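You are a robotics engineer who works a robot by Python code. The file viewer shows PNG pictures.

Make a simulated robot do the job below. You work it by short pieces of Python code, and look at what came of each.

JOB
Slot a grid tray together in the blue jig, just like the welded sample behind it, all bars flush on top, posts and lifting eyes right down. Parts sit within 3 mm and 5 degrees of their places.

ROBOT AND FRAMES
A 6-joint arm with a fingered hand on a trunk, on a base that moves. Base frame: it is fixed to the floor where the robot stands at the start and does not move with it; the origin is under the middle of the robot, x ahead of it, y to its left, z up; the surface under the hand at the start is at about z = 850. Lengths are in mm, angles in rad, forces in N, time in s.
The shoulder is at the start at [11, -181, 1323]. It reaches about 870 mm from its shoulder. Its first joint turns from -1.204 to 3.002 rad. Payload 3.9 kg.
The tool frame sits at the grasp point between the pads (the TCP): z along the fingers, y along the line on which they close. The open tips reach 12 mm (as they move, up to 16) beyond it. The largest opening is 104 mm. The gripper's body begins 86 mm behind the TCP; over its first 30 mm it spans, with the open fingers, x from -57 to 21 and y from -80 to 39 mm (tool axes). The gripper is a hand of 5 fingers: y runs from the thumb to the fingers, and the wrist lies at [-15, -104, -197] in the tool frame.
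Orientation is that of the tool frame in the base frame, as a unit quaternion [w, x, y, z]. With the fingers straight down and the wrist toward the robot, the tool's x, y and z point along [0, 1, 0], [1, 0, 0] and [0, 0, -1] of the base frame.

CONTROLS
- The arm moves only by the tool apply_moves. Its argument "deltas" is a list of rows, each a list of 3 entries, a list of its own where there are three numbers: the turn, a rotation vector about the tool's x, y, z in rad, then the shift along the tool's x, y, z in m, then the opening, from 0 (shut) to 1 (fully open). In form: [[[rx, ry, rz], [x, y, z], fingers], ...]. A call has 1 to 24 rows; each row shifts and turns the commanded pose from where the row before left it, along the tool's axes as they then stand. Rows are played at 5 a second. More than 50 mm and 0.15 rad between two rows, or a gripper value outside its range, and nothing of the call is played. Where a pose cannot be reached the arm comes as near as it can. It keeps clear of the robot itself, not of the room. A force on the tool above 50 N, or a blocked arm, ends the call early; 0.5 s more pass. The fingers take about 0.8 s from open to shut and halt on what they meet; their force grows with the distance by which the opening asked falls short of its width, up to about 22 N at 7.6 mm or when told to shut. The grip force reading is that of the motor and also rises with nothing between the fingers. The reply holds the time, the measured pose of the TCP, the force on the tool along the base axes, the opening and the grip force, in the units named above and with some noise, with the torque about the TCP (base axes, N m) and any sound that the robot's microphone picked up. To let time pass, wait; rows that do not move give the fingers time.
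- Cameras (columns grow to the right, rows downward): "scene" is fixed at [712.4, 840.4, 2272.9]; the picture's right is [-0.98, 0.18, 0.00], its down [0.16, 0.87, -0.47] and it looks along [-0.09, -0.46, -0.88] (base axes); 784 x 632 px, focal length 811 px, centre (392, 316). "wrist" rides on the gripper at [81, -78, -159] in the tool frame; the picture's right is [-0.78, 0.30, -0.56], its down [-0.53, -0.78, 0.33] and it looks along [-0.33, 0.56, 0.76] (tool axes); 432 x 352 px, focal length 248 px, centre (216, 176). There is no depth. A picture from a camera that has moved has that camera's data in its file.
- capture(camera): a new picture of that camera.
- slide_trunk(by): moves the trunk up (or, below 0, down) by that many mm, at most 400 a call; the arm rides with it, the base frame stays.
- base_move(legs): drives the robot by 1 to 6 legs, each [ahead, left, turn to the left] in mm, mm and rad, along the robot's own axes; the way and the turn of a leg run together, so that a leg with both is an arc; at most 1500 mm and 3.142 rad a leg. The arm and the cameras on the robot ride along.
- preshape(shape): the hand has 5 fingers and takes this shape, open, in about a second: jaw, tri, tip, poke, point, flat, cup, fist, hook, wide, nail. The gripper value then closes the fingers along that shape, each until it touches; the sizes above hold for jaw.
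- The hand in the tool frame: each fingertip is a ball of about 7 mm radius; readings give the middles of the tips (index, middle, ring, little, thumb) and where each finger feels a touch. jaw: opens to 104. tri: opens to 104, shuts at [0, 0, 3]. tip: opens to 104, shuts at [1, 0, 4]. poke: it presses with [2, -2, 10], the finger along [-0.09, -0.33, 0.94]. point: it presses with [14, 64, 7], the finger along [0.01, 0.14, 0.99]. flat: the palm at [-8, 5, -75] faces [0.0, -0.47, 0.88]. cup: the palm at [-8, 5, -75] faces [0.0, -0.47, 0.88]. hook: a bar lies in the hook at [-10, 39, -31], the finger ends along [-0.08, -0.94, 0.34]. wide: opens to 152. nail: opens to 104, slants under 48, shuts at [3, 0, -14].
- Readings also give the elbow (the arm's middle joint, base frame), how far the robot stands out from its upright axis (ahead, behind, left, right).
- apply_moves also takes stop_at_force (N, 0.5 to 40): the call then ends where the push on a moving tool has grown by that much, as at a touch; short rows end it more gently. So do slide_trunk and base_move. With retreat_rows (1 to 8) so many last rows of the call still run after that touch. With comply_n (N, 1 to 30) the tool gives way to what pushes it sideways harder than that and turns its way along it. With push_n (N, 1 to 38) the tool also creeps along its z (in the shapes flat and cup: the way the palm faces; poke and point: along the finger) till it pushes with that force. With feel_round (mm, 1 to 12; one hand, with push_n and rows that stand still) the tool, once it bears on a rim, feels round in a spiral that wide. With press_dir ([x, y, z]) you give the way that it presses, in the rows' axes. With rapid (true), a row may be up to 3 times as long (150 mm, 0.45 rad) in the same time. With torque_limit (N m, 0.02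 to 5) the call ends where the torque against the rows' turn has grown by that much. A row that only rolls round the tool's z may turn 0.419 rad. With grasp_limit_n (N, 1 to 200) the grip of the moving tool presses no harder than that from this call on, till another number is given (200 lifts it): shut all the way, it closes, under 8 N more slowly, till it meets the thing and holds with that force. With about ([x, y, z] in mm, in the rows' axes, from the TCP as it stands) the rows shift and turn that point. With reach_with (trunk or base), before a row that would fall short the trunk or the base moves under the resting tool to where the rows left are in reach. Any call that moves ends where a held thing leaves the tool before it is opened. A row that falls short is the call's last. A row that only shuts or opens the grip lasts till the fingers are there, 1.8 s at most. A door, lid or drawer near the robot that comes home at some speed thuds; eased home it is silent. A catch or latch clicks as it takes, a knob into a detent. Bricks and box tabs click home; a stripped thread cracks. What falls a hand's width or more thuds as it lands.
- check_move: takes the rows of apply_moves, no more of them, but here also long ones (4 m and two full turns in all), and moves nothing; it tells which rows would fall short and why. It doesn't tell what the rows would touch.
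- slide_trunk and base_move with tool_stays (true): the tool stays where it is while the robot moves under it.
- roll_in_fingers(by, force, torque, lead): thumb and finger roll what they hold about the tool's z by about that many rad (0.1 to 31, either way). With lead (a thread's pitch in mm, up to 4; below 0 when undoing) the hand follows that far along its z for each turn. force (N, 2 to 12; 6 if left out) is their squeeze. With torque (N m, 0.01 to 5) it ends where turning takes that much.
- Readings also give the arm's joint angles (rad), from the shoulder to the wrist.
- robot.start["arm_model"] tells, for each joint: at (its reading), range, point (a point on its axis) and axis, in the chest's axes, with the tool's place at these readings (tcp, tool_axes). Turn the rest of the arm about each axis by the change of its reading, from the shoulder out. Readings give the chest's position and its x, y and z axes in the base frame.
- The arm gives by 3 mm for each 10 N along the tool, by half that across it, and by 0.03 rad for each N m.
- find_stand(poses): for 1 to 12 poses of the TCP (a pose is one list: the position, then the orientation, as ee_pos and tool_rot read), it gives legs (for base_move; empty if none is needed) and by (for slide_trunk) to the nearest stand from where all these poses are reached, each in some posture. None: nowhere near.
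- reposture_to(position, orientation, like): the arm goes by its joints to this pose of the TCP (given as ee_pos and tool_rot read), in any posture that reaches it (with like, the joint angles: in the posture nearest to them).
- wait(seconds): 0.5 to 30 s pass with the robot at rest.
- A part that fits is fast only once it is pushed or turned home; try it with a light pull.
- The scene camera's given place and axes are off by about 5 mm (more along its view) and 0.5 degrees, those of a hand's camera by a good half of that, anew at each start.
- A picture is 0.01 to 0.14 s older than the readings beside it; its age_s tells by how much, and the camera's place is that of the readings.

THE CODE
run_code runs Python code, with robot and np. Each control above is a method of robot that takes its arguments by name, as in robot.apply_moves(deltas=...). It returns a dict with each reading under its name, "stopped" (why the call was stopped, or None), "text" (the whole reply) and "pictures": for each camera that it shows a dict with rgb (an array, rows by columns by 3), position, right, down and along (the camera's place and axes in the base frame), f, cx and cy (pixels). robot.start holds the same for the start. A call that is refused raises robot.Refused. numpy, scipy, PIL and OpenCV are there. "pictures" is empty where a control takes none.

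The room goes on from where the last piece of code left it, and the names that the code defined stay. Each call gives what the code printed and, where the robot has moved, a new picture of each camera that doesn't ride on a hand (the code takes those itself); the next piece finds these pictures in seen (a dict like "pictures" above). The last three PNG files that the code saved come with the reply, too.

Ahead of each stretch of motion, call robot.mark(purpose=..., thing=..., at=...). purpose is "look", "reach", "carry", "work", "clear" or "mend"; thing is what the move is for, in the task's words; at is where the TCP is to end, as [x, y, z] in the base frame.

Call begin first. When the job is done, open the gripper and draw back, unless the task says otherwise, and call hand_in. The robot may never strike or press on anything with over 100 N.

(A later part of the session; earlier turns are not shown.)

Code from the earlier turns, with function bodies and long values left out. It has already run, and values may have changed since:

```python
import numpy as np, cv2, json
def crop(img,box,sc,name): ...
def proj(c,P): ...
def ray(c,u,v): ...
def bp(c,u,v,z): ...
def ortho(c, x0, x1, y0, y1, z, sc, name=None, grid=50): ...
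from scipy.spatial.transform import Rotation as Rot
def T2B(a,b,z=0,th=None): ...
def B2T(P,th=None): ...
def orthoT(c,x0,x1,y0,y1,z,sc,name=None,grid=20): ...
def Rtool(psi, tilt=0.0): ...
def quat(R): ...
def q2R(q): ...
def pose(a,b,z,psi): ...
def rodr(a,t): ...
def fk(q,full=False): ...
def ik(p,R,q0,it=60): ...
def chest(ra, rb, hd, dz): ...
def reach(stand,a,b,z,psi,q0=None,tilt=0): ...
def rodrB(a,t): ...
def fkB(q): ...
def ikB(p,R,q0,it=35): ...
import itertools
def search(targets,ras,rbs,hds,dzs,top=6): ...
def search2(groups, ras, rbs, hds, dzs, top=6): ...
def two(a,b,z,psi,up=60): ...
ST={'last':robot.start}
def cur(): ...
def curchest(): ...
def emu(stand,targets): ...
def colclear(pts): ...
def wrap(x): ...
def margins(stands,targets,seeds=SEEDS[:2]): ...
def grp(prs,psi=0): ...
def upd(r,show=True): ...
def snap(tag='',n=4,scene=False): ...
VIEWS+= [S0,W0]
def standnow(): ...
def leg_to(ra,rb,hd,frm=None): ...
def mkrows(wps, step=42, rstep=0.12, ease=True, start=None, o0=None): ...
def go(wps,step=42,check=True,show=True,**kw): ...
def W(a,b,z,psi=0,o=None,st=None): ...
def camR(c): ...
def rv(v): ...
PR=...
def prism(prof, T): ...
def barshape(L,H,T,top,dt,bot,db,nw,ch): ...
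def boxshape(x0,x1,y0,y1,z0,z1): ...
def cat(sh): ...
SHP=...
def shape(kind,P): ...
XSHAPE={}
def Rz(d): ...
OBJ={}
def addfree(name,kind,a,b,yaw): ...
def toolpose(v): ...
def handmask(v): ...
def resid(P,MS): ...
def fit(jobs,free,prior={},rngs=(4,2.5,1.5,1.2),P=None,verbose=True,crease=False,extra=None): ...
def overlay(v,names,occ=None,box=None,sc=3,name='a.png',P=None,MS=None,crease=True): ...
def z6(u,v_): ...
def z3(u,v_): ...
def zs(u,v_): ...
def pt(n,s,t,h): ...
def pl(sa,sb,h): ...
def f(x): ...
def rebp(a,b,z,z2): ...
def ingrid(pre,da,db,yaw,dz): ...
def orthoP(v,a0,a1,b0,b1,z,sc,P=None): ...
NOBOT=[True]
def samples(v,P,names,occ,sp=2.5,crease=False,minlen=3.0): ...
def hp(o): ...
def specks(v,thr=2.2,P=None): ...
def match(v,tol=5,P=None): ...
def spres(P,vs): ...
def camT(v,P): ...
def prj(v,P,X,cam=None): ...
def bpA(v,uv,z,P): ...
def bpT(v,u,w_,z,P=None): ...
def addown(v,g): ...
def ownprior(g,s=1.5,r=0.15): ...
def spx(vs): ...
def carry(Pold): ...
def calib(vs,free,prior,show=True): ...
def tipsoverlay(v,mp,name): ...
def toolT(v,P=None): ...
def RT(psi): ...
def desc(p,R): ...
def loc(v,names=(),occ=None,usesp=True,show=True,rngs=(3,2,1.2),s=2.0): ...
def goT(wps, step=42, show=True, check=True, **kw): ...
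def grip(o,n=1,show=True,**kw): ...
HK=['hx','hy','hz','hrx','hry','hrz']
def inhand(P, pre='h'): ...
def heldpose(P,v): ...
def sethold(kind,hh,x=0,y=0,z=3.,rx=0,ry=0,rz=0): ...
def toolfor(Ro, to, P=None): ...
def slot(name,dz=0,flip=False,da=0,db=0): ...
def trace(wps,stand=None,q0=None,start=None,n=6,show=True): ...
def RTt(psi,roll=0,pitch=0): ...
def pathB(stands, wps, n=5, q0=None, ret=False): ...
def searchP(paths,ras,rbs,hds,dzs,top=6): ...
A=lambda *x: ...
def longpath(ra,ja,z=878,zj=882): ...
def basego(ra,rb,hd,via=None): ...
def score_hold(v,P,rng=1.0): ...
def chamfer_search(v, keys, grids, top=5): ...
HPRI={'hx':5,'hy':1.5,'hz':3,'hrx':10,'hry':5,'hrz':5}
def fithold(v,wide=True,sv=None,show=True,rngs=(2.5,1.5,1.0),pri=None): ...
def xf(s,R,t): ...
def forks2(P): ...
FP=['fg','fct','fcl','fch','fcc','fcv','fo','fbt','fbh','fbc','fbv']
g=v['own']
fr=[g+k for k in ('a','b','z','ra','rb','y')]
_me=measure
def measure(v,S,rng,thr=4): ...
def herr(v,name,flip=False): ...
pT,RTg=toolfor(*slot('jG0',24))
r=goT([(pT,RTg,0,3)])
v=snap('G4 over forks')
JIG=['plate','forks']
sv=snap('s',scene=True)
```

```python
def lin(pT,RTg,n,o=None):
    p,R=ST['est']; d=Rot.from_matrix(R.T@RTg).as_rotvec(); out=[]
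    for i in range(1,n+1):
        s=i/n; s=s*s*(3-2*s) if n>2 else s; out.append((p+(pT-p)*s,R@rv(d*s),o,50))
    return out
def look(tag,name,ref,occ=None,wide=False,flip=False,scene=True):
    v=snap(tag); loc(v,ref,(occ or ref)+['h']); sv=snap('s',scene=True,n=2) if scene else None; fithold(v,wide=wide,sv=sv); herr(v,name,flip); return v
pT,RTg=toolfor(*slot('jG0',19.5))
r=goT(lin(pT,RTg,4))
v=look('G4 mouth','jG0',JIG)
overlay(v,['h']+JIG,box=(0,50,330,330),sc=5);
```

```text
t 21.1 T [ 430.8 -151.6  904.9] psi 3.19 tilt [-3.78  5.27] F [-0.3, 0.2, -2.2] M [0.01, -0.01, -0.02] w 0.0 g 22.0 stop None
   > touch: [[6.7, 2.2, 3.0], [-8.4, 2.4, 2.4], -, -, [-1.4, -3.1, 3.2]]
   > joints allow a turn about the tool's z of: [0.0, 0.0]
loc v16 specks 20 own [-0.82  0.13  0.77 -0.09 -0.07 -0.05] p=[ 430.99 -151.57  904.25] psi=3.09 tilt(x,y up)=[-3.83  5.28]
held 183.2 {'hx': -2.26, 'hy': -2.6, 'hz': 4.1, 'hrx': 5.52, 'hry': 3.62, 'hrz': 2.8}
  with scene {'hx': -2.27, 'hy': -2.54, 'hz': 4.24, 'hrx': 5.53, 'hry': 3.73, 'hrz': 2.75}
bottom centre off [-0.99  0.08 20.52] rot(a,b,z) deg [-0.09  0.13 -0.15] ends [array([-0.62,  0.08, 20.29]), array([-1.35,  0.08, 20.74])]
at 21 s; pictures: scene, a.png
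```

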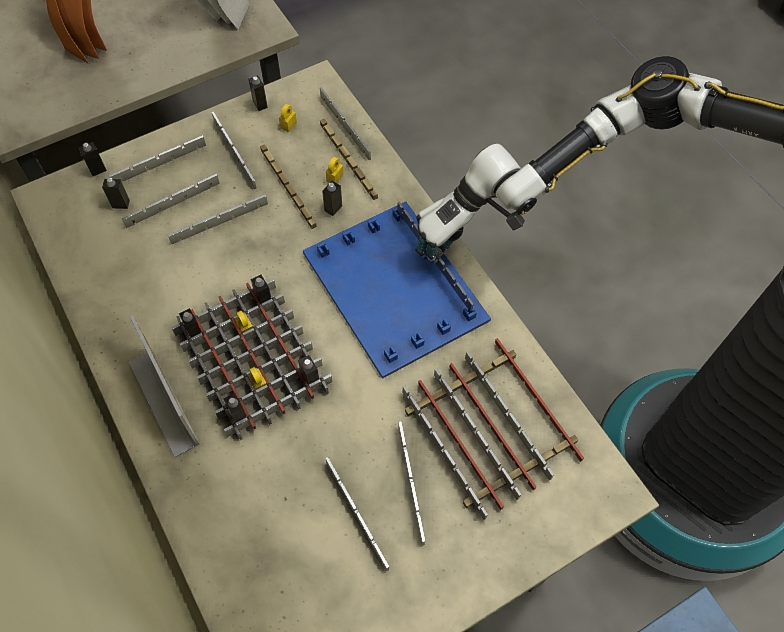

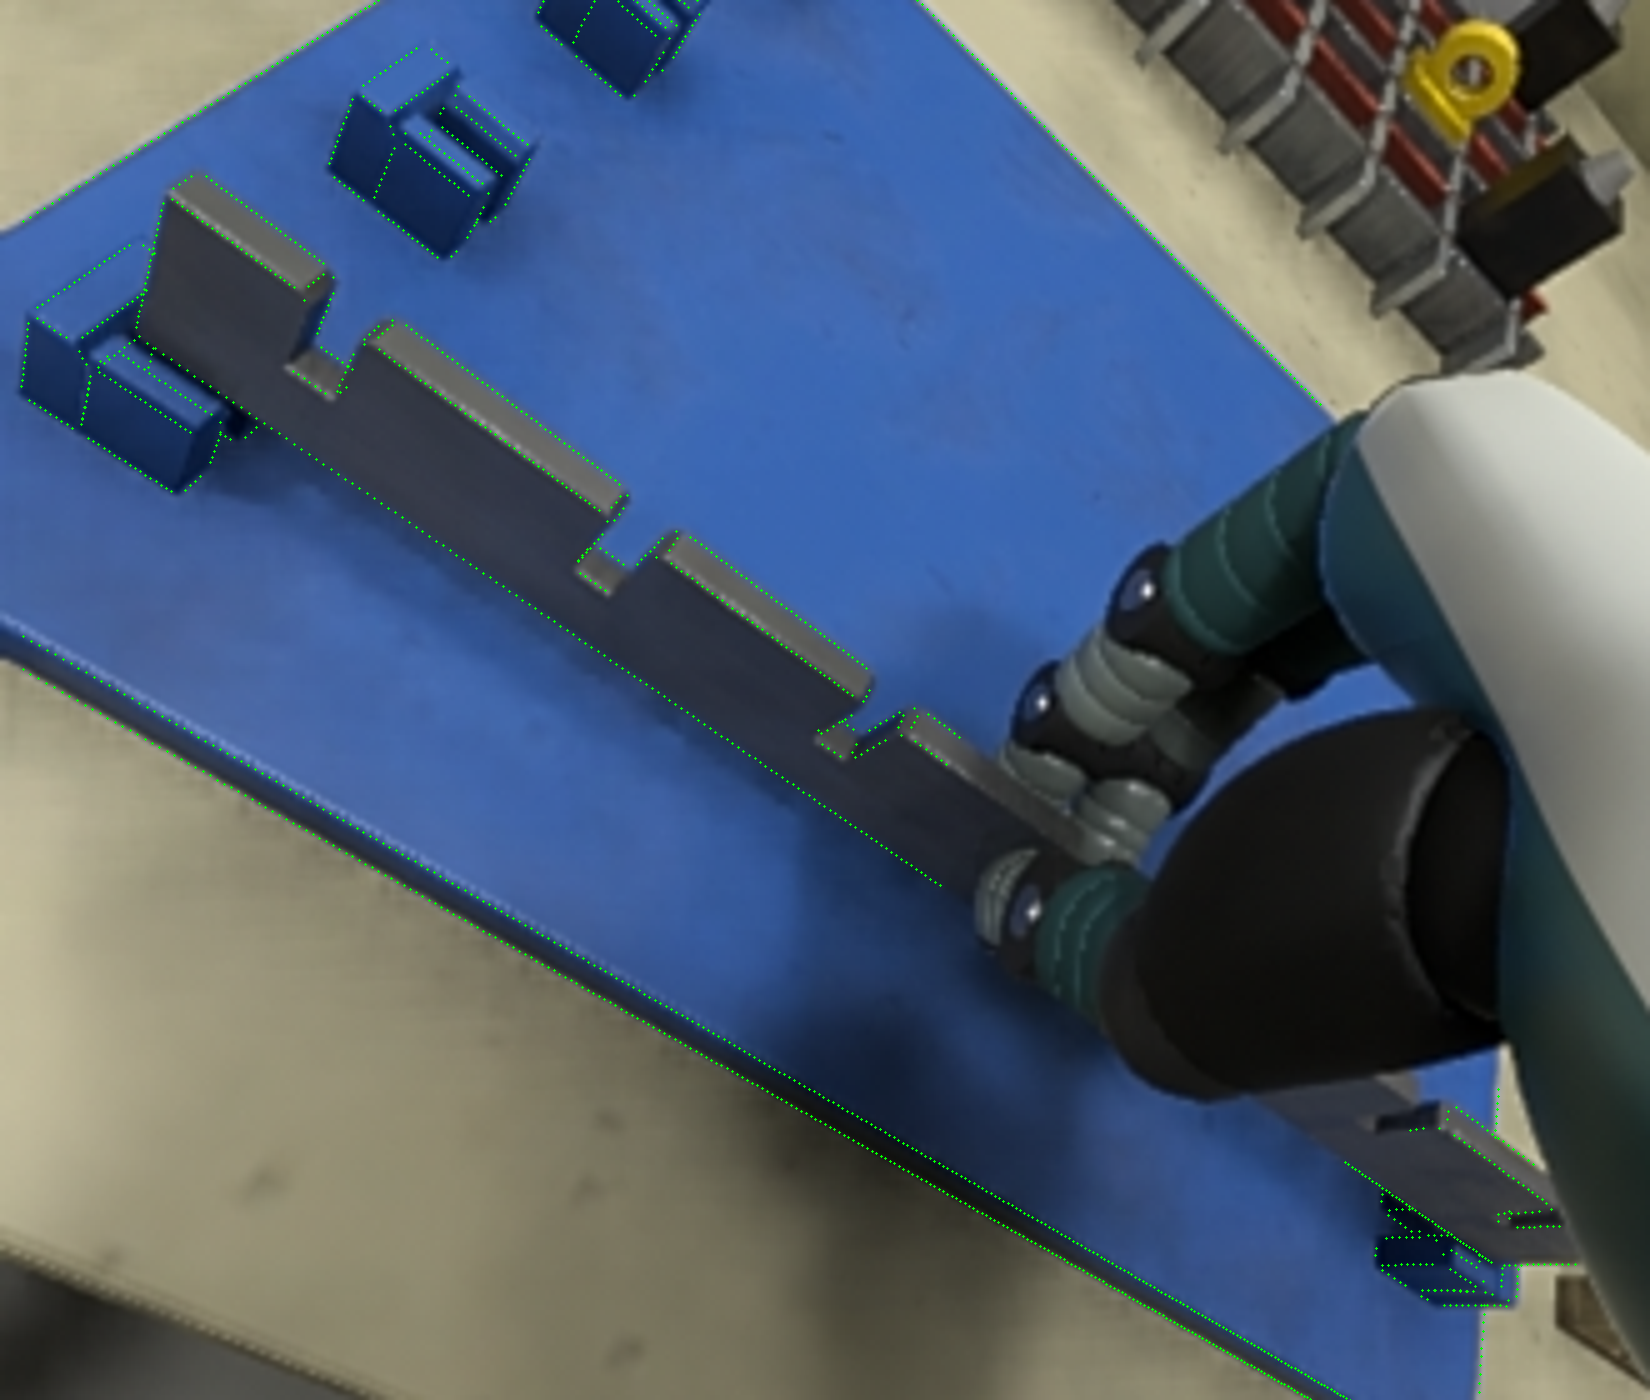

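```python
p1,R1=toolfor(*slot('jG0',17.5)); p2,R2=toolfor(*slot('jG0',-2.5))
r=goT([(p1,R1,0,2),(p2,R2,0,3)],stop_at_force=8)
v=look('G4 in','jG0',JIG)
overlay(v,['h']+JIG,box=(0,50,330,330),sc=5);
```

```text
t 23.2 T [ 432.7 -150.4  884.2] psi 3.18 tilt [-3.5   5.49] F [1.2, -0.7, 4.8] M [0.0, 0.01, -0.01] w 0.0 g 22.1 stop None
   > touch: [[7.2, 2.5, 3.3], [-9.7, 1.7, 2.8], -, -, [-1.3, -3.2, 3.3]]
   > joints allow a turn about the tool's z of: [0.0, 0.0]
loc v18 specks 16 own [-0.51 -0.19 -0.24 -0.01 -0.03  0.02] p=[ 432.23 -150.95  884.1 ] psi=3.17 tilt(x,y up)=[-3.46  5.67]
held 195.0 {'hx': -2.48, 'hy': -2.54, 'hz': 3.53, 'hrx': 5.78, 'hry': 3.53, 'hrz': 2.67}
  with scene {'hx': -2.44, 'hy': -2.48, 'hz': 3.63, 'hrx': 5.86, 'hry': 3.39, 'hrz': 2.74}
bottom centre off [0.34 0.63 0.92] rot(a,b,z) deg [0.19 0.01 0.09] ends [array([0.12, 0.62, 1.39]), array([0.56, 0.63, 0.45])]
at 23 s; pictures: scene, a.png
```

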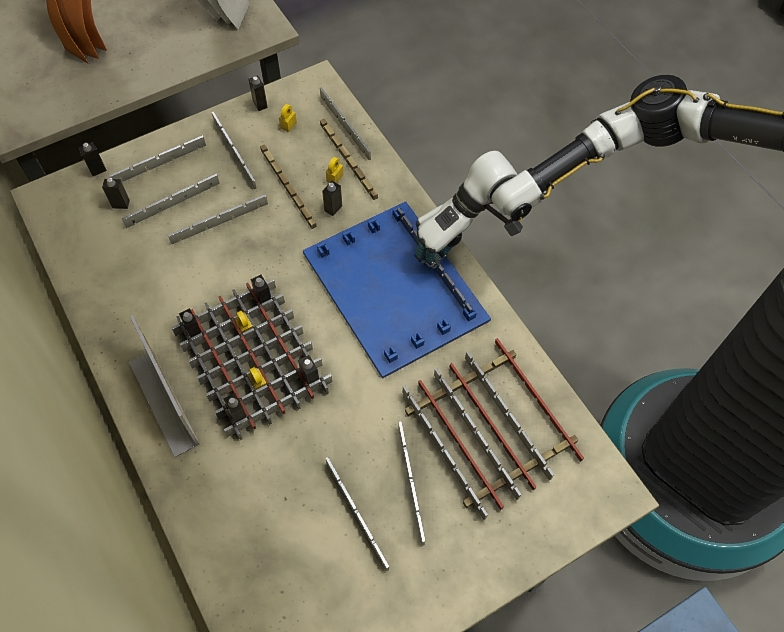

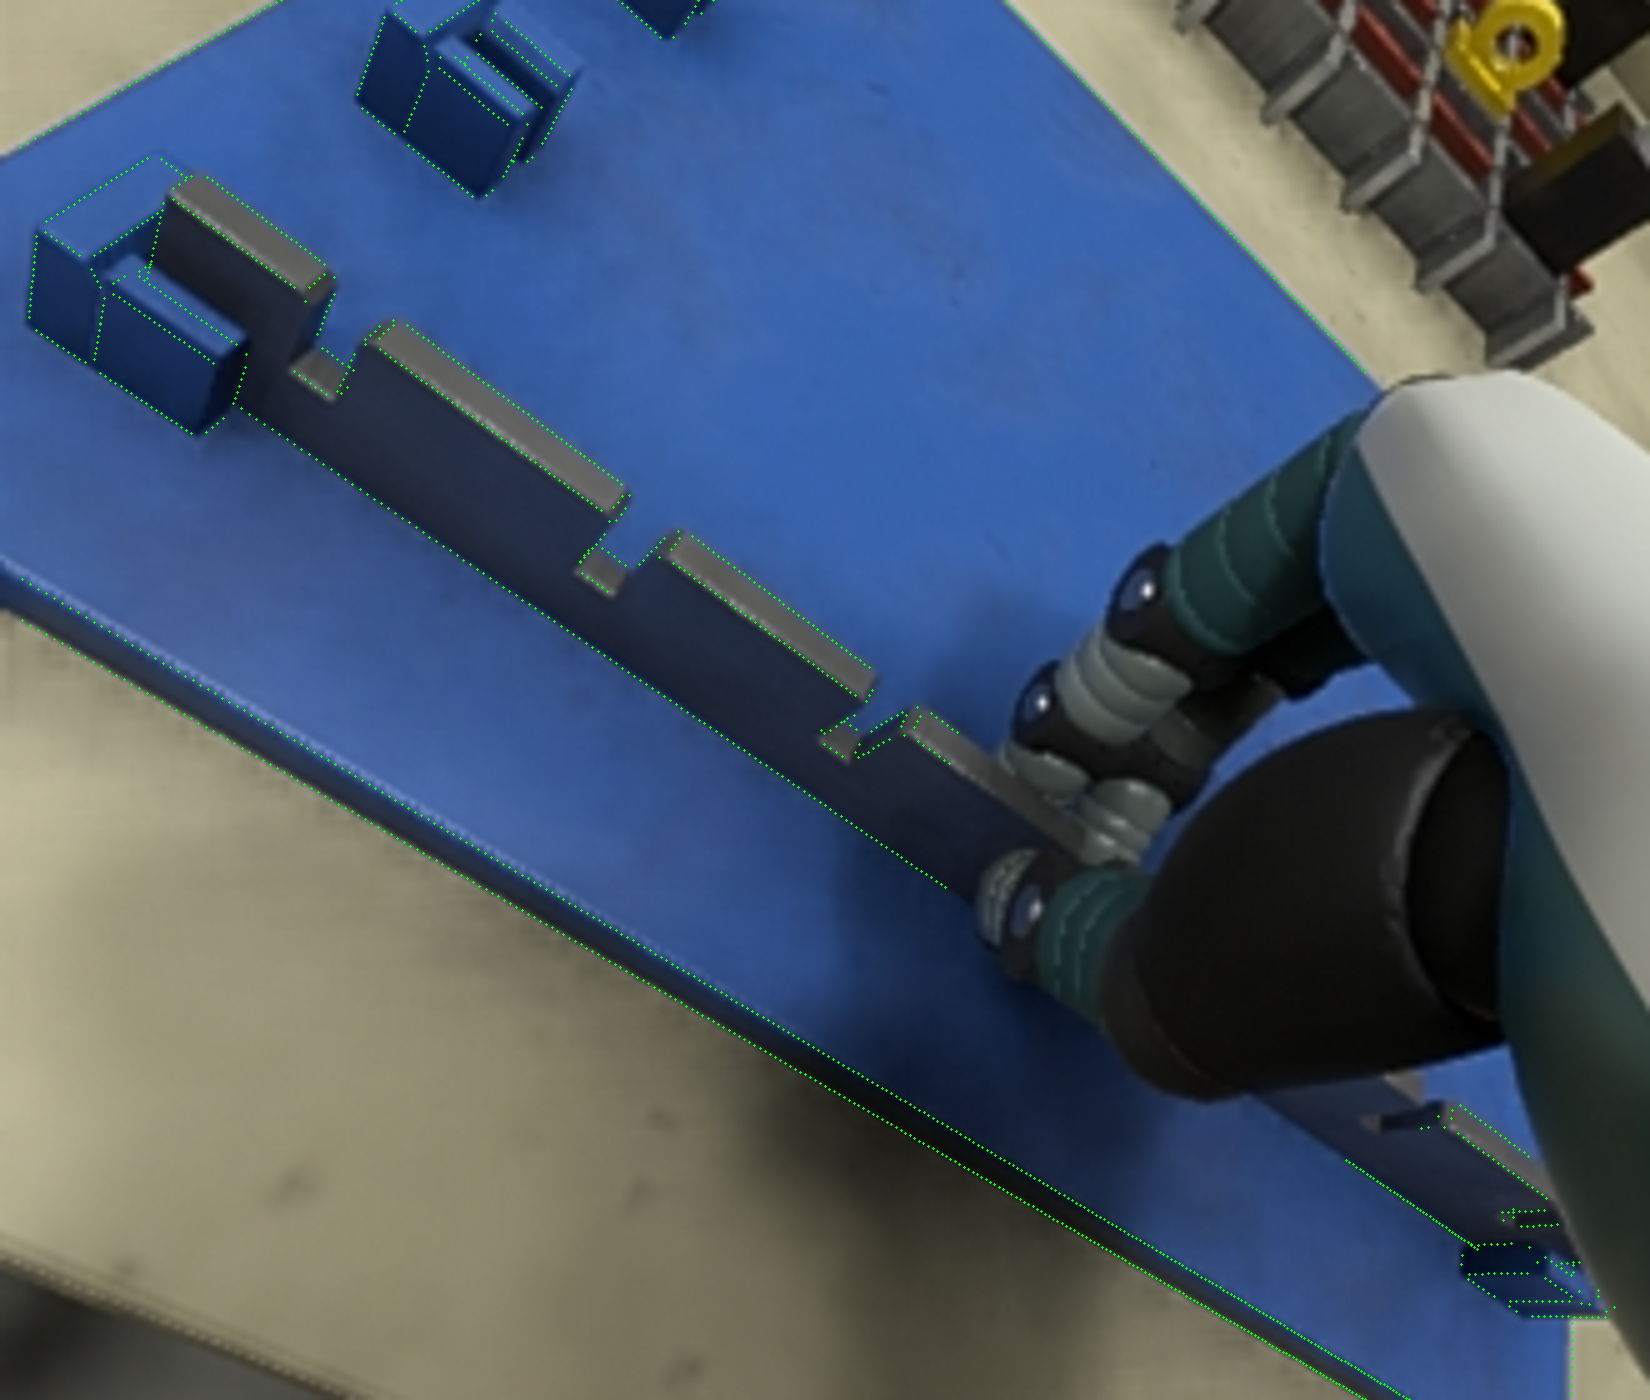

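```python
PLACED=['jG0']; BARS_LEFT=['R3','G3','R2','G2','R1','G1']
def arc(p0,p1,R0,R1,zmin,o=None,step=42,n=None):
    # smooth carry: up, across, down, with eased speed
    d=Rot.from_matrix(R0.T@R1).as_rotvec(); L=np.linalg.norm(p1-p0)
    n=n or int(np.ceil(max(L/step,np.linalg.norm(d)/0.115)*1.35))+1; out=[]
    for i in range(1,n+1):
        u=i/n; s=np.interp(u,*EASE); p=p0+(p1-p0)*s; hump=max(0,zmin-p[2]) ; p=p+A(0,0,hump*min(1,np.sin(np.pi*u)*2.2) if i<n else 0)
        out.append((p,R0@rv(d*s),o,49))
    return out
_u=np.linspace(0,1,101); _v=np.minimum(1,np.minimum(_u,1-_u)/0.25)+0.02; _c=np.r_[0,np.cumsum((_v[1:]+_v[:-1])/2)]; EASE=(_u,_c/_c[-1])
def release(o=0.14,up=32):
    p,R=ST['est']; robot.mark(purpose='clear',thing=ST.get('thing','bar'),at=T2B(*(p+[0,0,up])).tolist())
    r=grip(o,show=False); return p,R
ST['thing']='grey long bar'
p,R=release()
top=PR['zt']+PR['zr']+PR['H']
def gpose(n,depth=11):
    k=OBJ[n][0]; R,t=OBJ[n][1](PR,None); H={'grey':PR['H'],'red':PR['Hr'],'cross':PR['Hc']}[k]
    return t+A(0,0,H-depth+3.5),PR[n+'y']
tgt,y=gpose('G3'); Rg=RT(y-90)
robot.mark(purpose='reach',thing='grey long bar in the rack',at=T2B(*tgt).tolist())
r=goT([(p+A(0,0,26),R,0.14,13)]+arc(p+A(0,0,26),tgt+A(0,0,28),R,Rg,922,0.15))
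v=snap('G3 hover'); loc(v,BARS_LEFT,BARS_LEFT+['s1','s2']); print(tgt)
overlay(v,BARS_LEFT,box=(0,0,330,352),sc=4);
```

```text
t 29.5 T [483.9 198.1 902.8] psi 0.25 tilt [-0.2  -0.28] F [-1.2, -0.3, 0.1] M [0.0, -0.02, -0.02] w 16.4 g 0.1 stop None
   > joints allow a turn about the tool's z of: [2.094, -1.745]
loc v20 specks 27 own [ 0.62 -0.24  0.1  -0.06 -0.    0.02] p=[485.34 196.4  902.43] psi=0.13 tilt(x,y up)=[-0.13 -0.22]
[484.00912348 195.88073468 879.14906932]
at 29 s; pictures: scene, a.png
```

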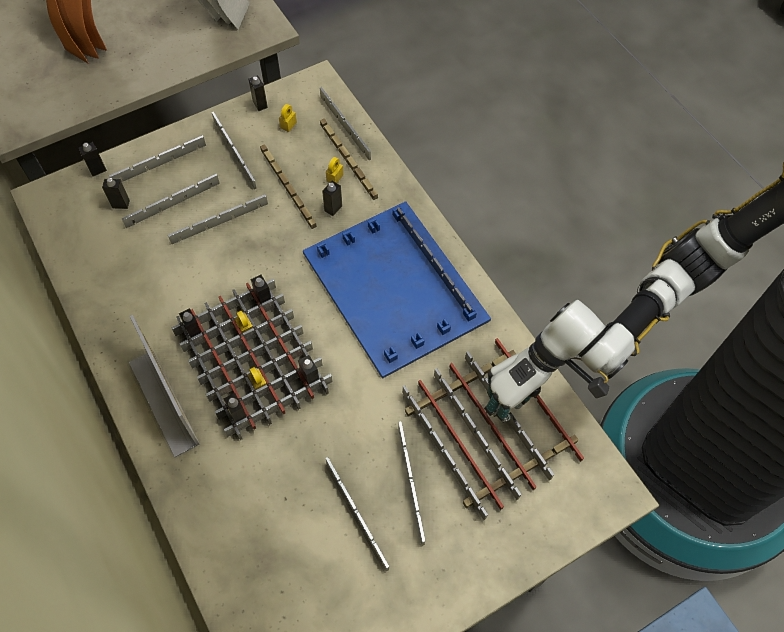

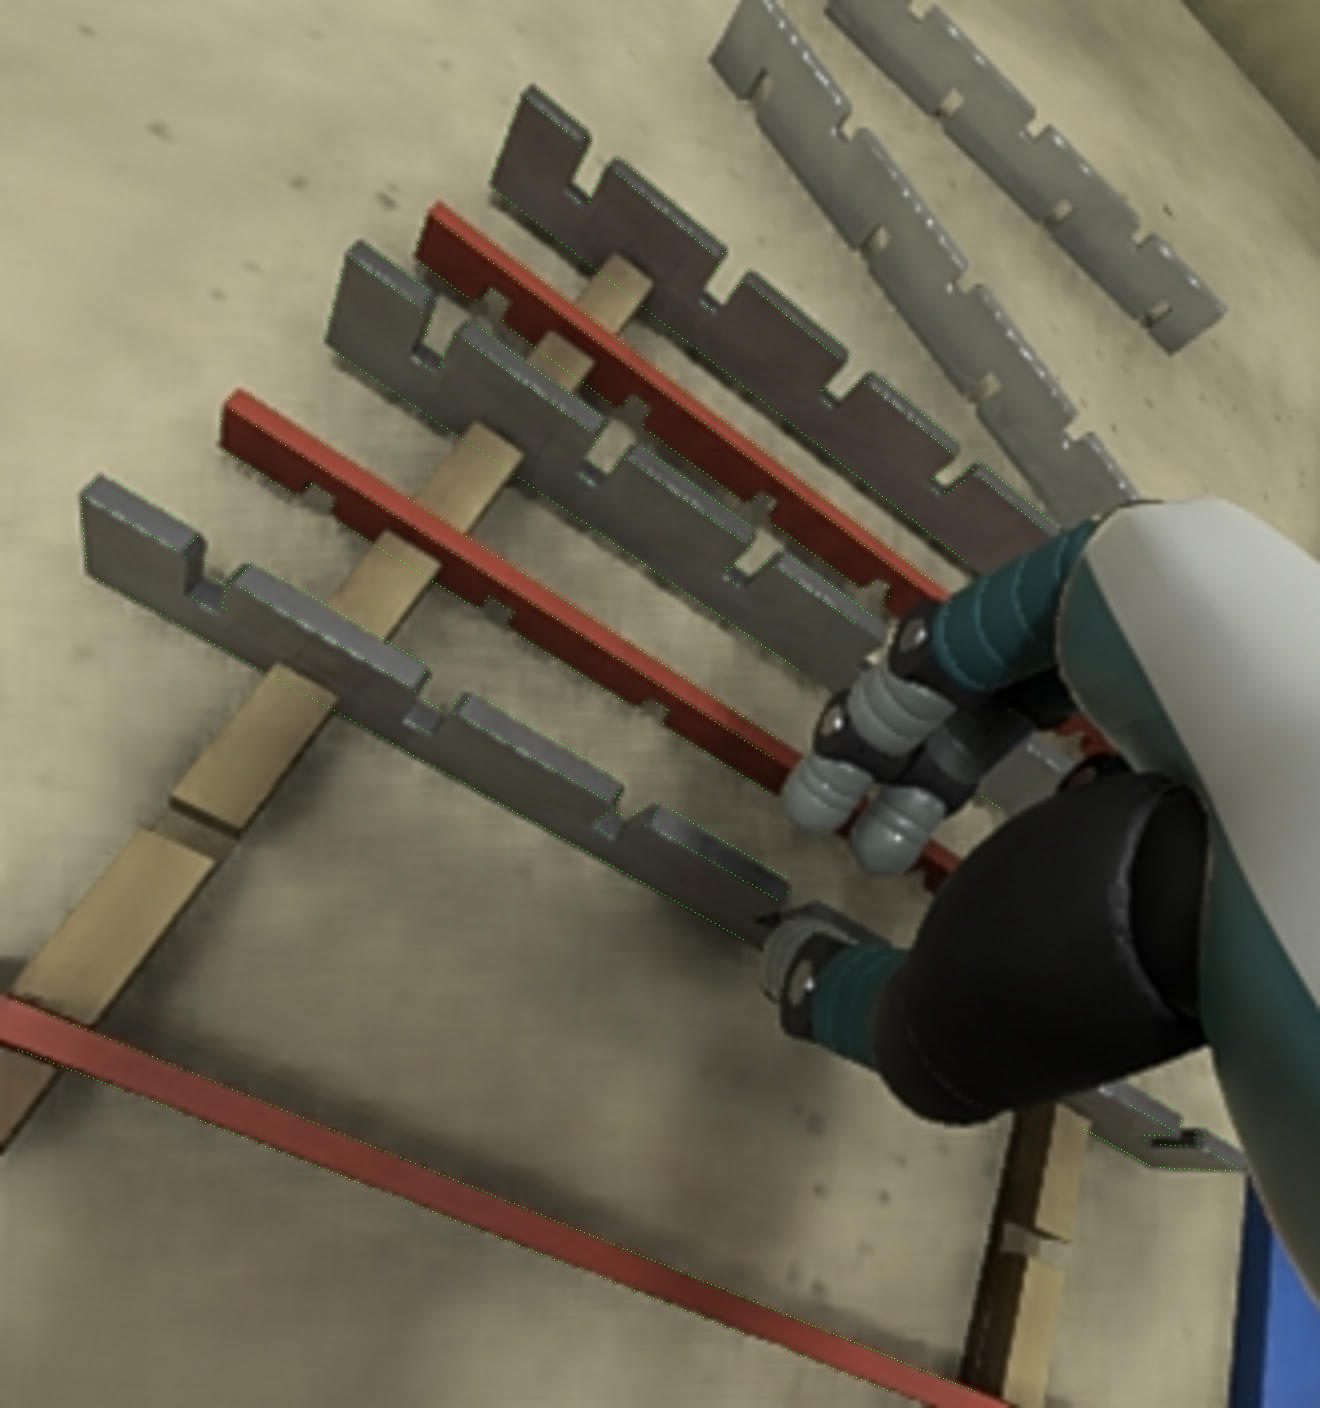

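```python
HDEF=dict(hx=-2.,hy=-2.4,hz=3.8,hrx=5.,hry=3.,hrz=2.)
def pickbar(n,Rg,depth=11,off=(1.5,1.5),o=0.15,up=40):
    tgt,_=gpose(n,depth); tgt=tgt+Rg@A(off[0],off[1],0)
    p,R=ST['est']
    r=goT([(tgt+A(0,0,max(8,(p[2]-tgt[2])*0.55)),Rg,o,12),(tgt,Rg,o,7)],stop_at_force=10)
    if r is None or r['stopped']: return None
    r=grip(0.0); H={'grey':PR['H'],'red':PR['Hr'],'cross':PR['Hc']}[OBJ[n][0]]
    sethold(OBJ[n][0],H-depth); PR.update(HDEF); return tgt
tgt=pickbar('G3',Rg); BARS_LEFT.remove('G3')
pT,RTg=toolfor(*slot('jG1',36))
robot.mark(purpose='carry',thing='grey long bar',at=T2B(*toolfor(*slot('jG1',0))[0]).tolist())
pu=tgt+A(0,0,42)
r=goT([(tgt+A(0,0,10),Rg,0,5),(pu,Rg,0,16)]+arc(pu,pT,Rg,RTg,928,0,step=36))
v=look('G3 over jig','jG1',JIG+PLACED,wide=True)
overlay(v,['h']+JIG+PLACED,box=(0,0,330,352),sc=4);
```

```text
t 31.5 T [484.3 197.5 879.5] psi 0.25 tilt [-0.2  -0.28] F [0.9, 0.4, 0.4] M [-0.02, 0.0, 0.0] w 16.4 g 0.1 stop None
   > joints allow a turn about the tool's z of: [2.094, -1.745]
t 33.0 T [486.2 196.8 879.9] psi 0.25 tilt [-0.2  -0.28] F [2.6, -0.3, 0.0] M [0.06, -0.03, -0.08] w 0.3 g 22.2 stop None
   > mean force: [1.21, 0.01, 0.42]
   > touch: [[8.6, 1.0, 2.5], [-6.0, 0.4, 2.8], -, -, [-0.8, -3.2, -0.2]]
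   > joints allow a turn about the tool's z of: [2.094, -1.745]
t 37.9 T [ 491.3 -151.5  922.5] psi 2.22 tilt [-3.05  4.69] F [0.2, -0.1, -2.3] M [-0.02, 0.02, -0.04] w 0.3 g 21.7 stop None
   > touch: [[9.1, 0.3, 3.3], [-8.5, 1.5, 3.6], -, -, [-1.9, -3.6, 0.4]]
   > joints allow a turn about the tool's z of: [1.745, -0.175]
loc v21 specks 11 own [ 0.22 -0.35  0.36 -0.04 -0.15  0.06] p=[ 490.74 -153.14  921.32] psi=2.17 tilt(x,y up)=[-3.07  4.91]
held 178.9 {'hx': 0.12, 'hy': -3.33, 'hz': 3.11, 'hrx': -0.99, 'hry': -2.16, 'hrz': -3.94}
  with scene {'hx': 0.3, 'hy': -3.1, 'hz': 3.69, 'hrx': -0.9, 'hry': -2.42, 'hrz': -3.84}
bottom centre off [-0.22 -0.8  37.53] rot(a,b,z) deg [-5.3  -5.9   5.66] ends [array([-13.3 ,  -2.14,  23.9 ]), array([12.86,  0.53, 51.16])]
at 38 s; pictures: scene, a.png
```

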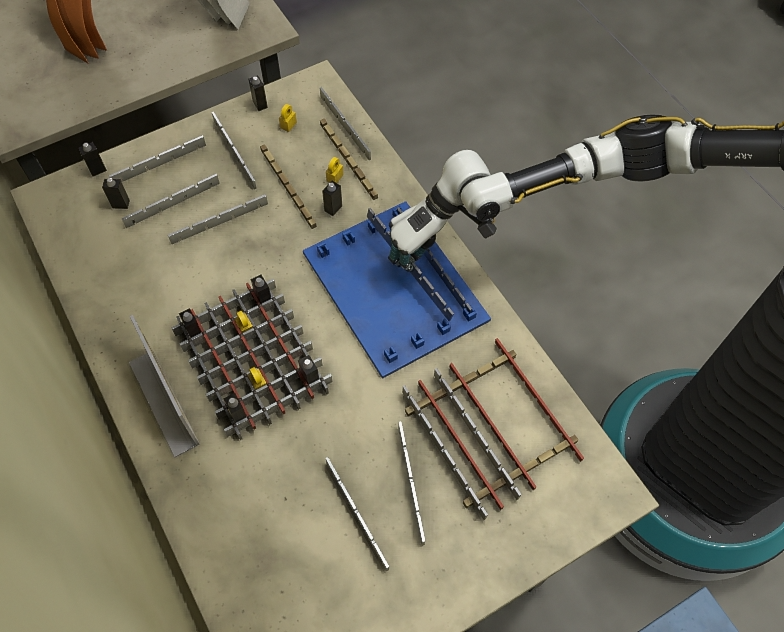

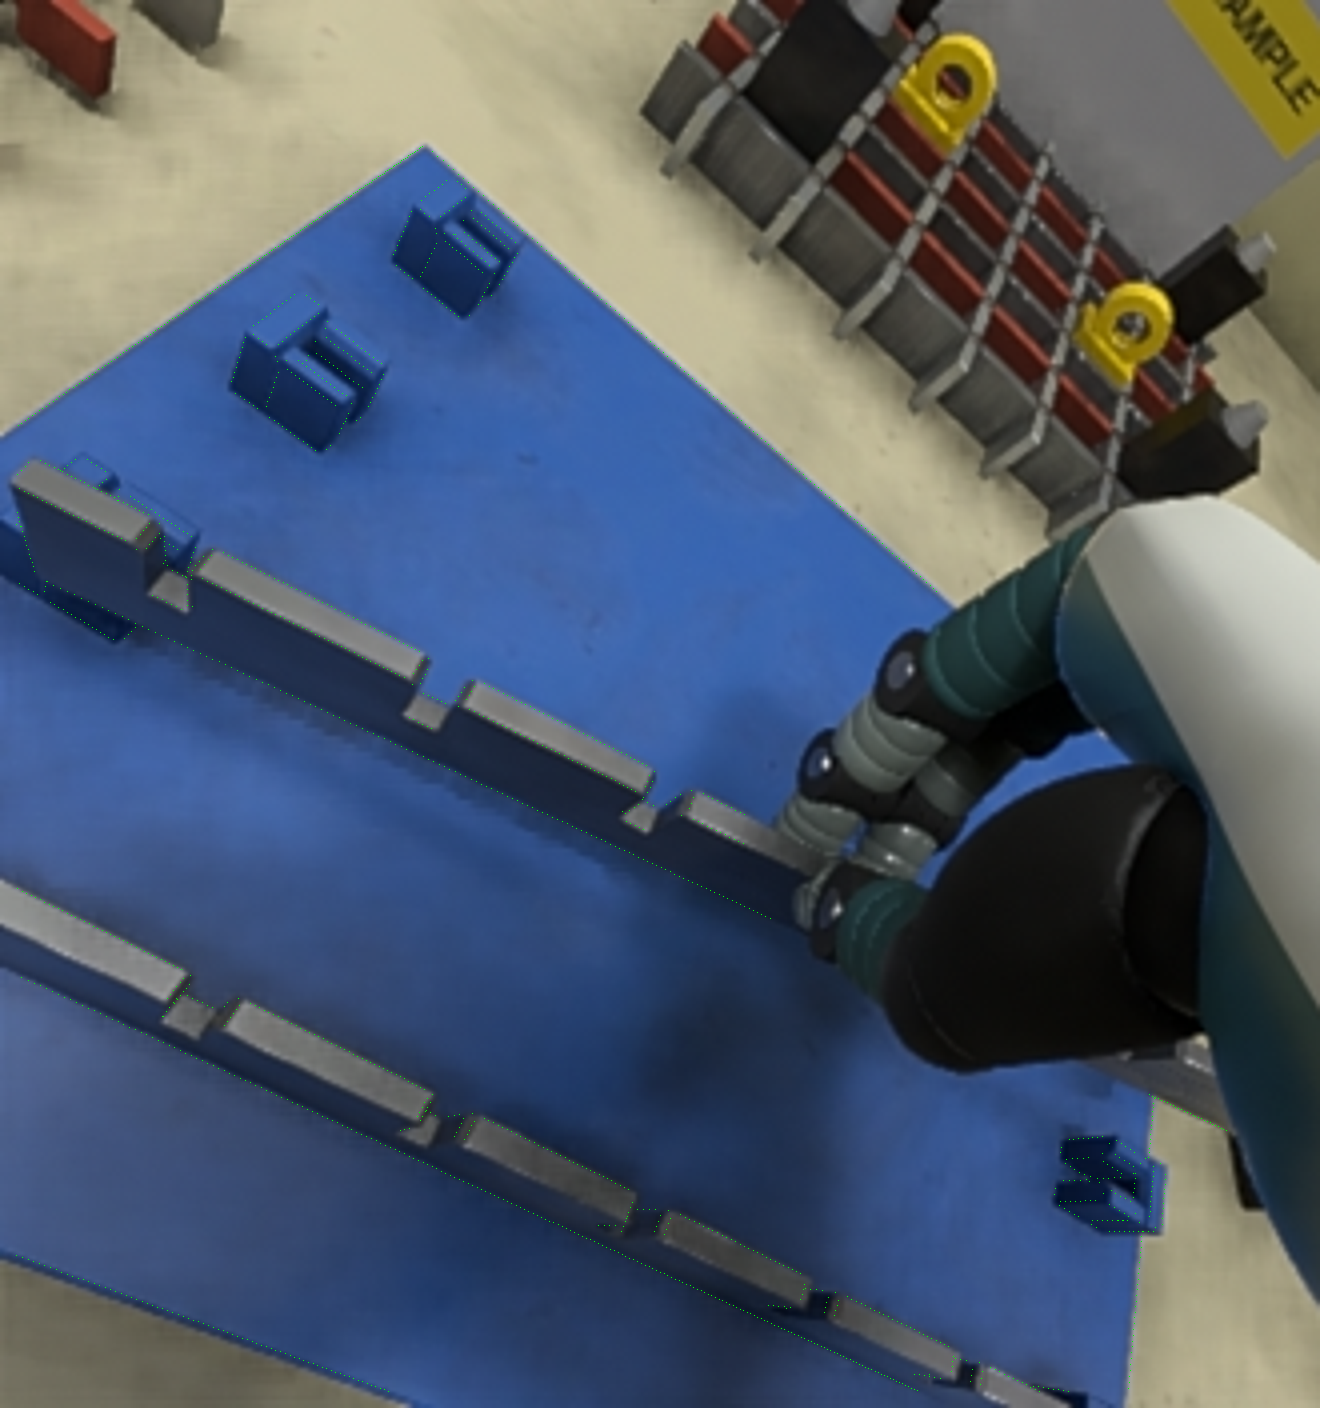

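```python
HDEF=dict(hx=-1.,hy=-2.6,hz=3.5,hrx=2.,hry=0.,hrz=0.)
pT,RTg=toolfor(*slot('jG1',22.5))
r=goT(lin(pT,RTg,8))
v=look('G3 mouth','jG1',JIG+PLACED,wide=True)
```

```text
t 40.6 T [ 494.3 -153.9  905.7] psi -3.42 tilt [ 2.02 -0.94] F [-0.2, 0.6, -3.4] M [0.03, -0.01, -0.02] w 0.3 g 22.3 stop None
   > touch: [[9.1, 0.4, 2.8], [-9.7, 1.5, 3.6], -, -, [-2.3, -3.8, 0.3]]
   > joints allow a turn about the tool's z of: [1.396, 0.0]
loc v23 specks 13 own [-0.63 -0.89  1.1   0.16  0.01  0.03] p=[ 493.14 -155.25  906.27] psi=-3.30 tilt(x,y up)=[ 2.07 -0.92]
held 170.6 {'hx': 0.06, 'hy': -3.64, 'hz': 2.71, 'hrx': -1.59, 'hry': -2.75, 'hrz': -4.03}
  with scene {'hx': 0.2, 'hy': -3.33, 'hz': 3.51, 'hrx': -1.47, 'hry': -2.74, 'hrz': -4.02}
bottom centre off [-0.14 -1.03 23.05] rot(a,b,z) deg [-0.67 -0.72  0.46] ends [array([-1.25, -1.05, 21.41]), array([ 0.97, -1.01, 24.7 ])]
at 41 s; pictures: scene
```

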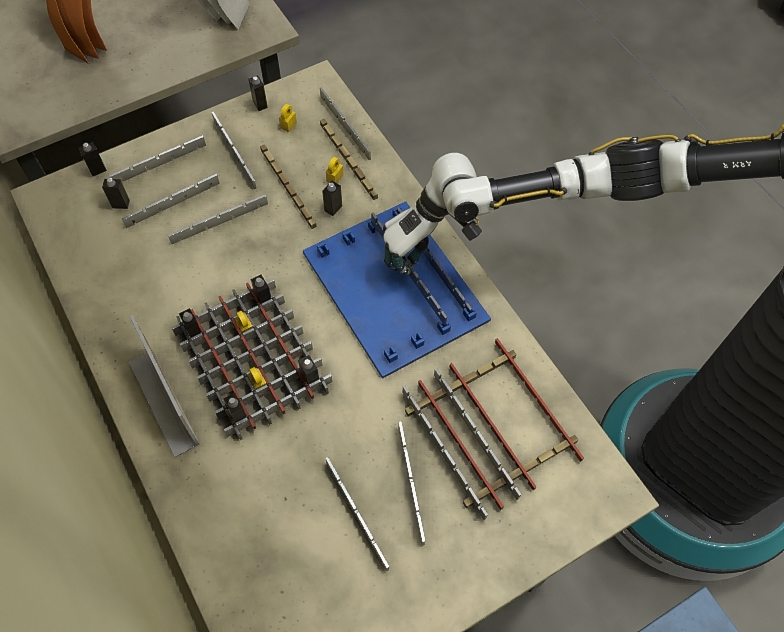

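```python
def insert(name,z1,zend=-2.0,F=8,flip=False,da=0,db=0,step=3):
    p1,R1=toolfor(*slot(name,z1,flip,da,db)); p2,R2=toolfor(*slot(name,zend,flip,da,db))
    r=goT(lin(p1,R1,2)+[(p2,R2,None,step)],stop_at_force=F); ST['cmd']=ST['est']; return r
r=insert('jG1',19.5)
v=look('G3 in','jG1',JIG+PLACED)
overlay(v,['h']+JIG+PLACED,box=(0,0,330,352),sc=4);
```

```text
t 42.8 T [ 493.9 -151.5  885.3] psi -3.88 tilt [ 2.93 -1.64] F [0.0, -1.5, 1.4] M [0.02, 0.01, -0.02] w 0.2 g 22.5 stop None
   > touch: [[6.0, 0.3, 2.6], [-9.1, 1.4, 3.3], -, -, [-3.3, -3.2, -0.6]]
   > out of reach, approached as far as the arm can: row 10 (row 10: the arm is stretched; short by 3.0 mm and 0.0 rad)
   > joints allow a turn about the tool's z of: [0.0, 0.0]
loc v25 specks 13 own [-0.46  0.42  0.47 -0.1   0.06  0.09] p=[ 493.01 -153.09  885.08] psi=-3.79 tilt(x,y up)=[ 2.89 -1.6 ]
held 178.9 {'hx': -0.54, 'hy': -3.54, 'hz': 2.86, 'hrx': -2.28, 'hry': -2.76, 'hrz': -4.06}
  with scene {'hx': -0.35, 'hy': -3.11, 'hz': 3.97, 'hrx': -2.13, 'hry': -2.76, 'hrz': -4.06}
bottom centre off [-0.23  0.88  1.72] rot(a,b,z) deg [ 0.17 -0.78 -0.04] ends [array([-0.14,  0.88,  2.12]), array([-0.32,  0.88,  1.32])]
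at 43 s; pictures: scene, a.png
```

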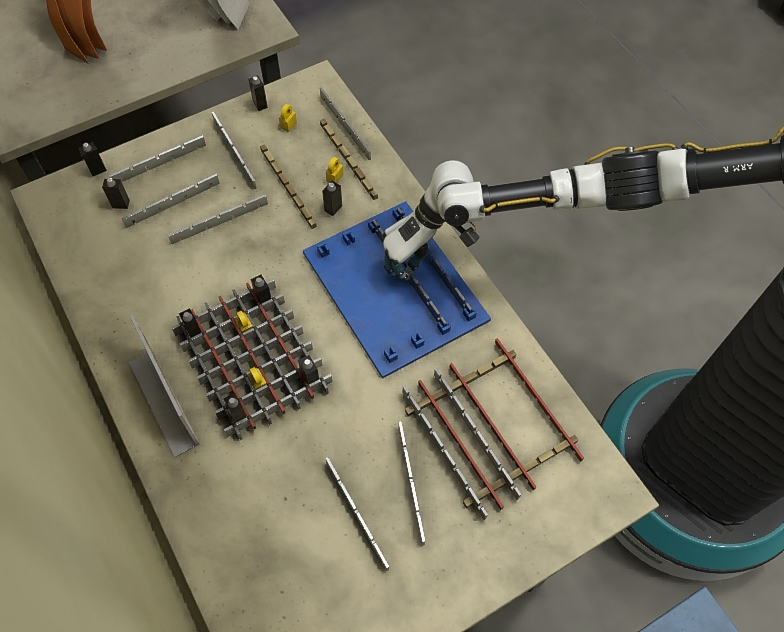

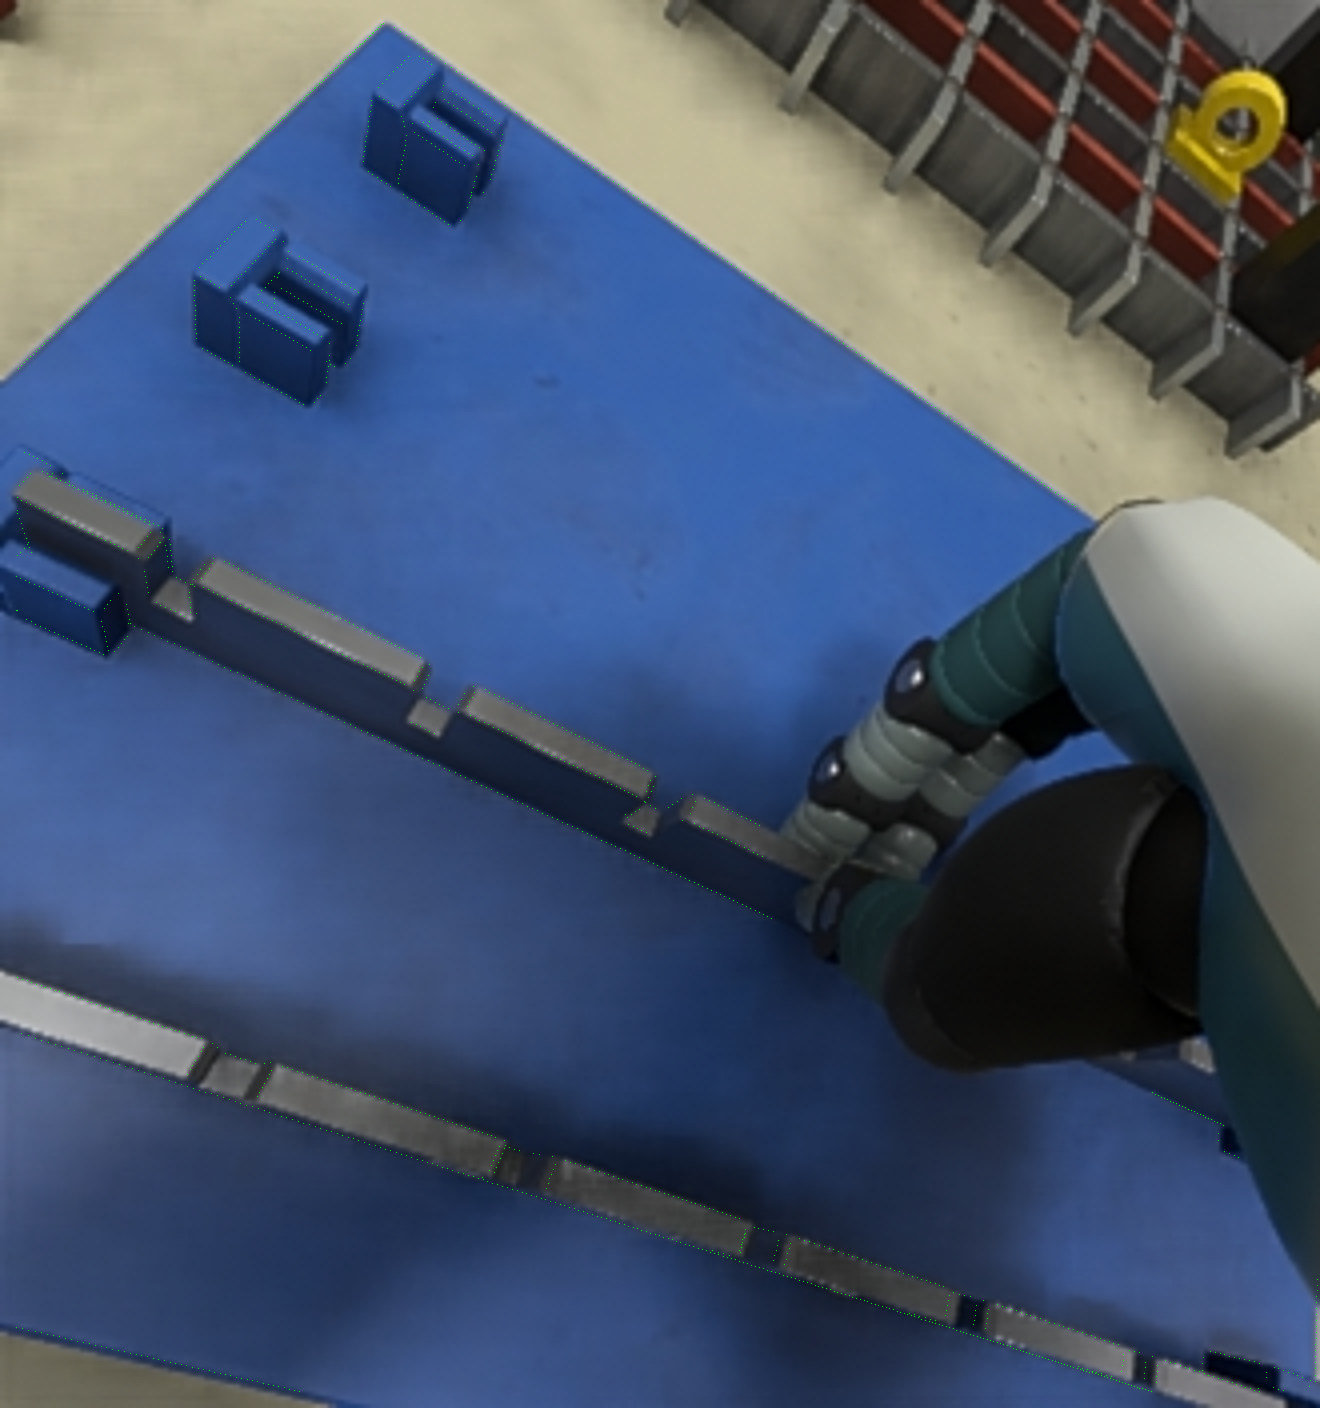

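```python
PLACED.append('jG1')
p,R=release()
r=goT([(p+A(0,0,20),R,0.14,10),(p+A(0,0,50),R,0.15,20)])
def varpaths(ra,ja,z=878,zj=880):
    return [[(A(ra,196,z),RTt(0)),(A(ra,196,925),RTt(0)),(A(ja,-153,925),RTt(y,ro,pi)),(A(ja,-153,zj),RTt(y,ro,pi))] for y,ro,pi in((4,6,4),(-4,-2,-3))]
st,M=searchP(varpaths(554,551)+varpaths(624,611),[-100,-70,-40,-10,20,50],[250,300,350,400],[0.15,0.3,0.45],[-100,-50,0],top=8)
```

```text
t 45.6 T [ 493.9 -149.4  934.6] psi -3.72 tilt [ 2.93 -1.63] F [-0.8, 0.4, -0.6] M [0.02, 0.0, 0.0] w 15.2 g 0.0 stop None
   > joints allow a turn about the tool's z of: [1.396, -0.175]
[-10.0, 350.0, 0.3, 0.0] [0.15 0.15 0.17 0.17]
[-100.0, 250.0, 0.45, 0.0] [0.13 0.13 0.34 0.29]
[-40.0, 350.0, 0.3, -50.0] [0.1  0.1  0.25 0.25]
[-100.0, 250.0, 0.3, -100.0] [0.08 0.08 0.29 0.34]
[50.0, 400.0, 0.15, 0.0] [0.08 0.08 0.08 0.08]
[-70.0, 250.0, 0.45, 0.0] [0.07 0.08 0.22 0.22]
[-100.0, 250.0, 0.3, -50.0] [0.07 0.07 0.39 0.24]
[-70.0, 300.0, 0.15, -100.0] [0.06 0.06 0.3  0.19]
t 1.5
at 46 s; pictures: scene
```

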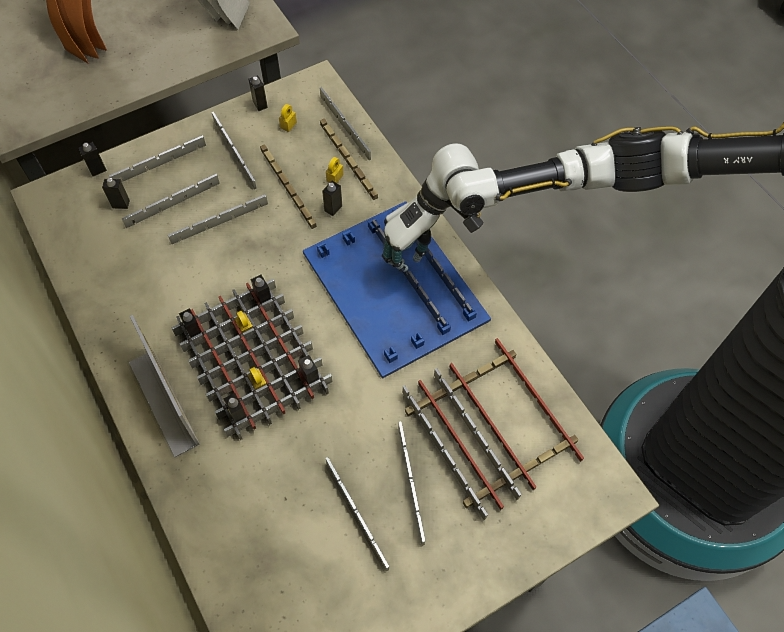

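```python
tgt,y=gpose('G2'); Rg=RT(y-90)
robot.mark(purpose='reach',thing='grey long bar in the rack',at=T2B(*tgt).tolist())
basego(-14,352,0.3)
p,R=ST['est']
r=goT(arc(p,tgt+A(0,0,26),R,Rg,922,0.15))
v=snap('G2 hover'); loc(v,BARS_LEFT,BARS_LEFT+['s1','s2'],rngs=(4,2,1.2),s=3); print(tgt)
overlay(v,BARS_LEFT,box=(0,0,330,352),sc=3);
```

```text
t 47.5 T [ 603.9 -193.2  933.7] psi -3.97 tilt [ 2.99 -1.55] F [-0.1, 0.5, 0.5] M [-0.03, -0.01, 0.02] w 15.1 g 0.1 stop None
stand [-1.8080e+01  3.5593e+02  3.1000e-01  2.5000e+00] p=[ 600.5  -192.32  935.08] psi=-3.62 tilt(x,y up)=[ 2.89 -1.6 ]
t 51.3 T [559.4 193.5 904.1] psi -0.32 tilt [ 0.03 -0.16] F [-0.7, -1.1, -0.8] M [-0.02, 0.01, 0.0] w 15.1 g 0.0 stop None
   > joints allow a turn about the tool's z of: [2.094, -2.443]
loc v27 specks 39 own [ 0.78 -1.95  0.02  0.04 -0.02  0.04] p=[559.58 192.6  903.68] psi=-0.17 tilt(x,y up)=[0.07 0.01]
[553.93113828 196.09111685 879.14906932]
at 51 s; pictures: scene, a.png
```

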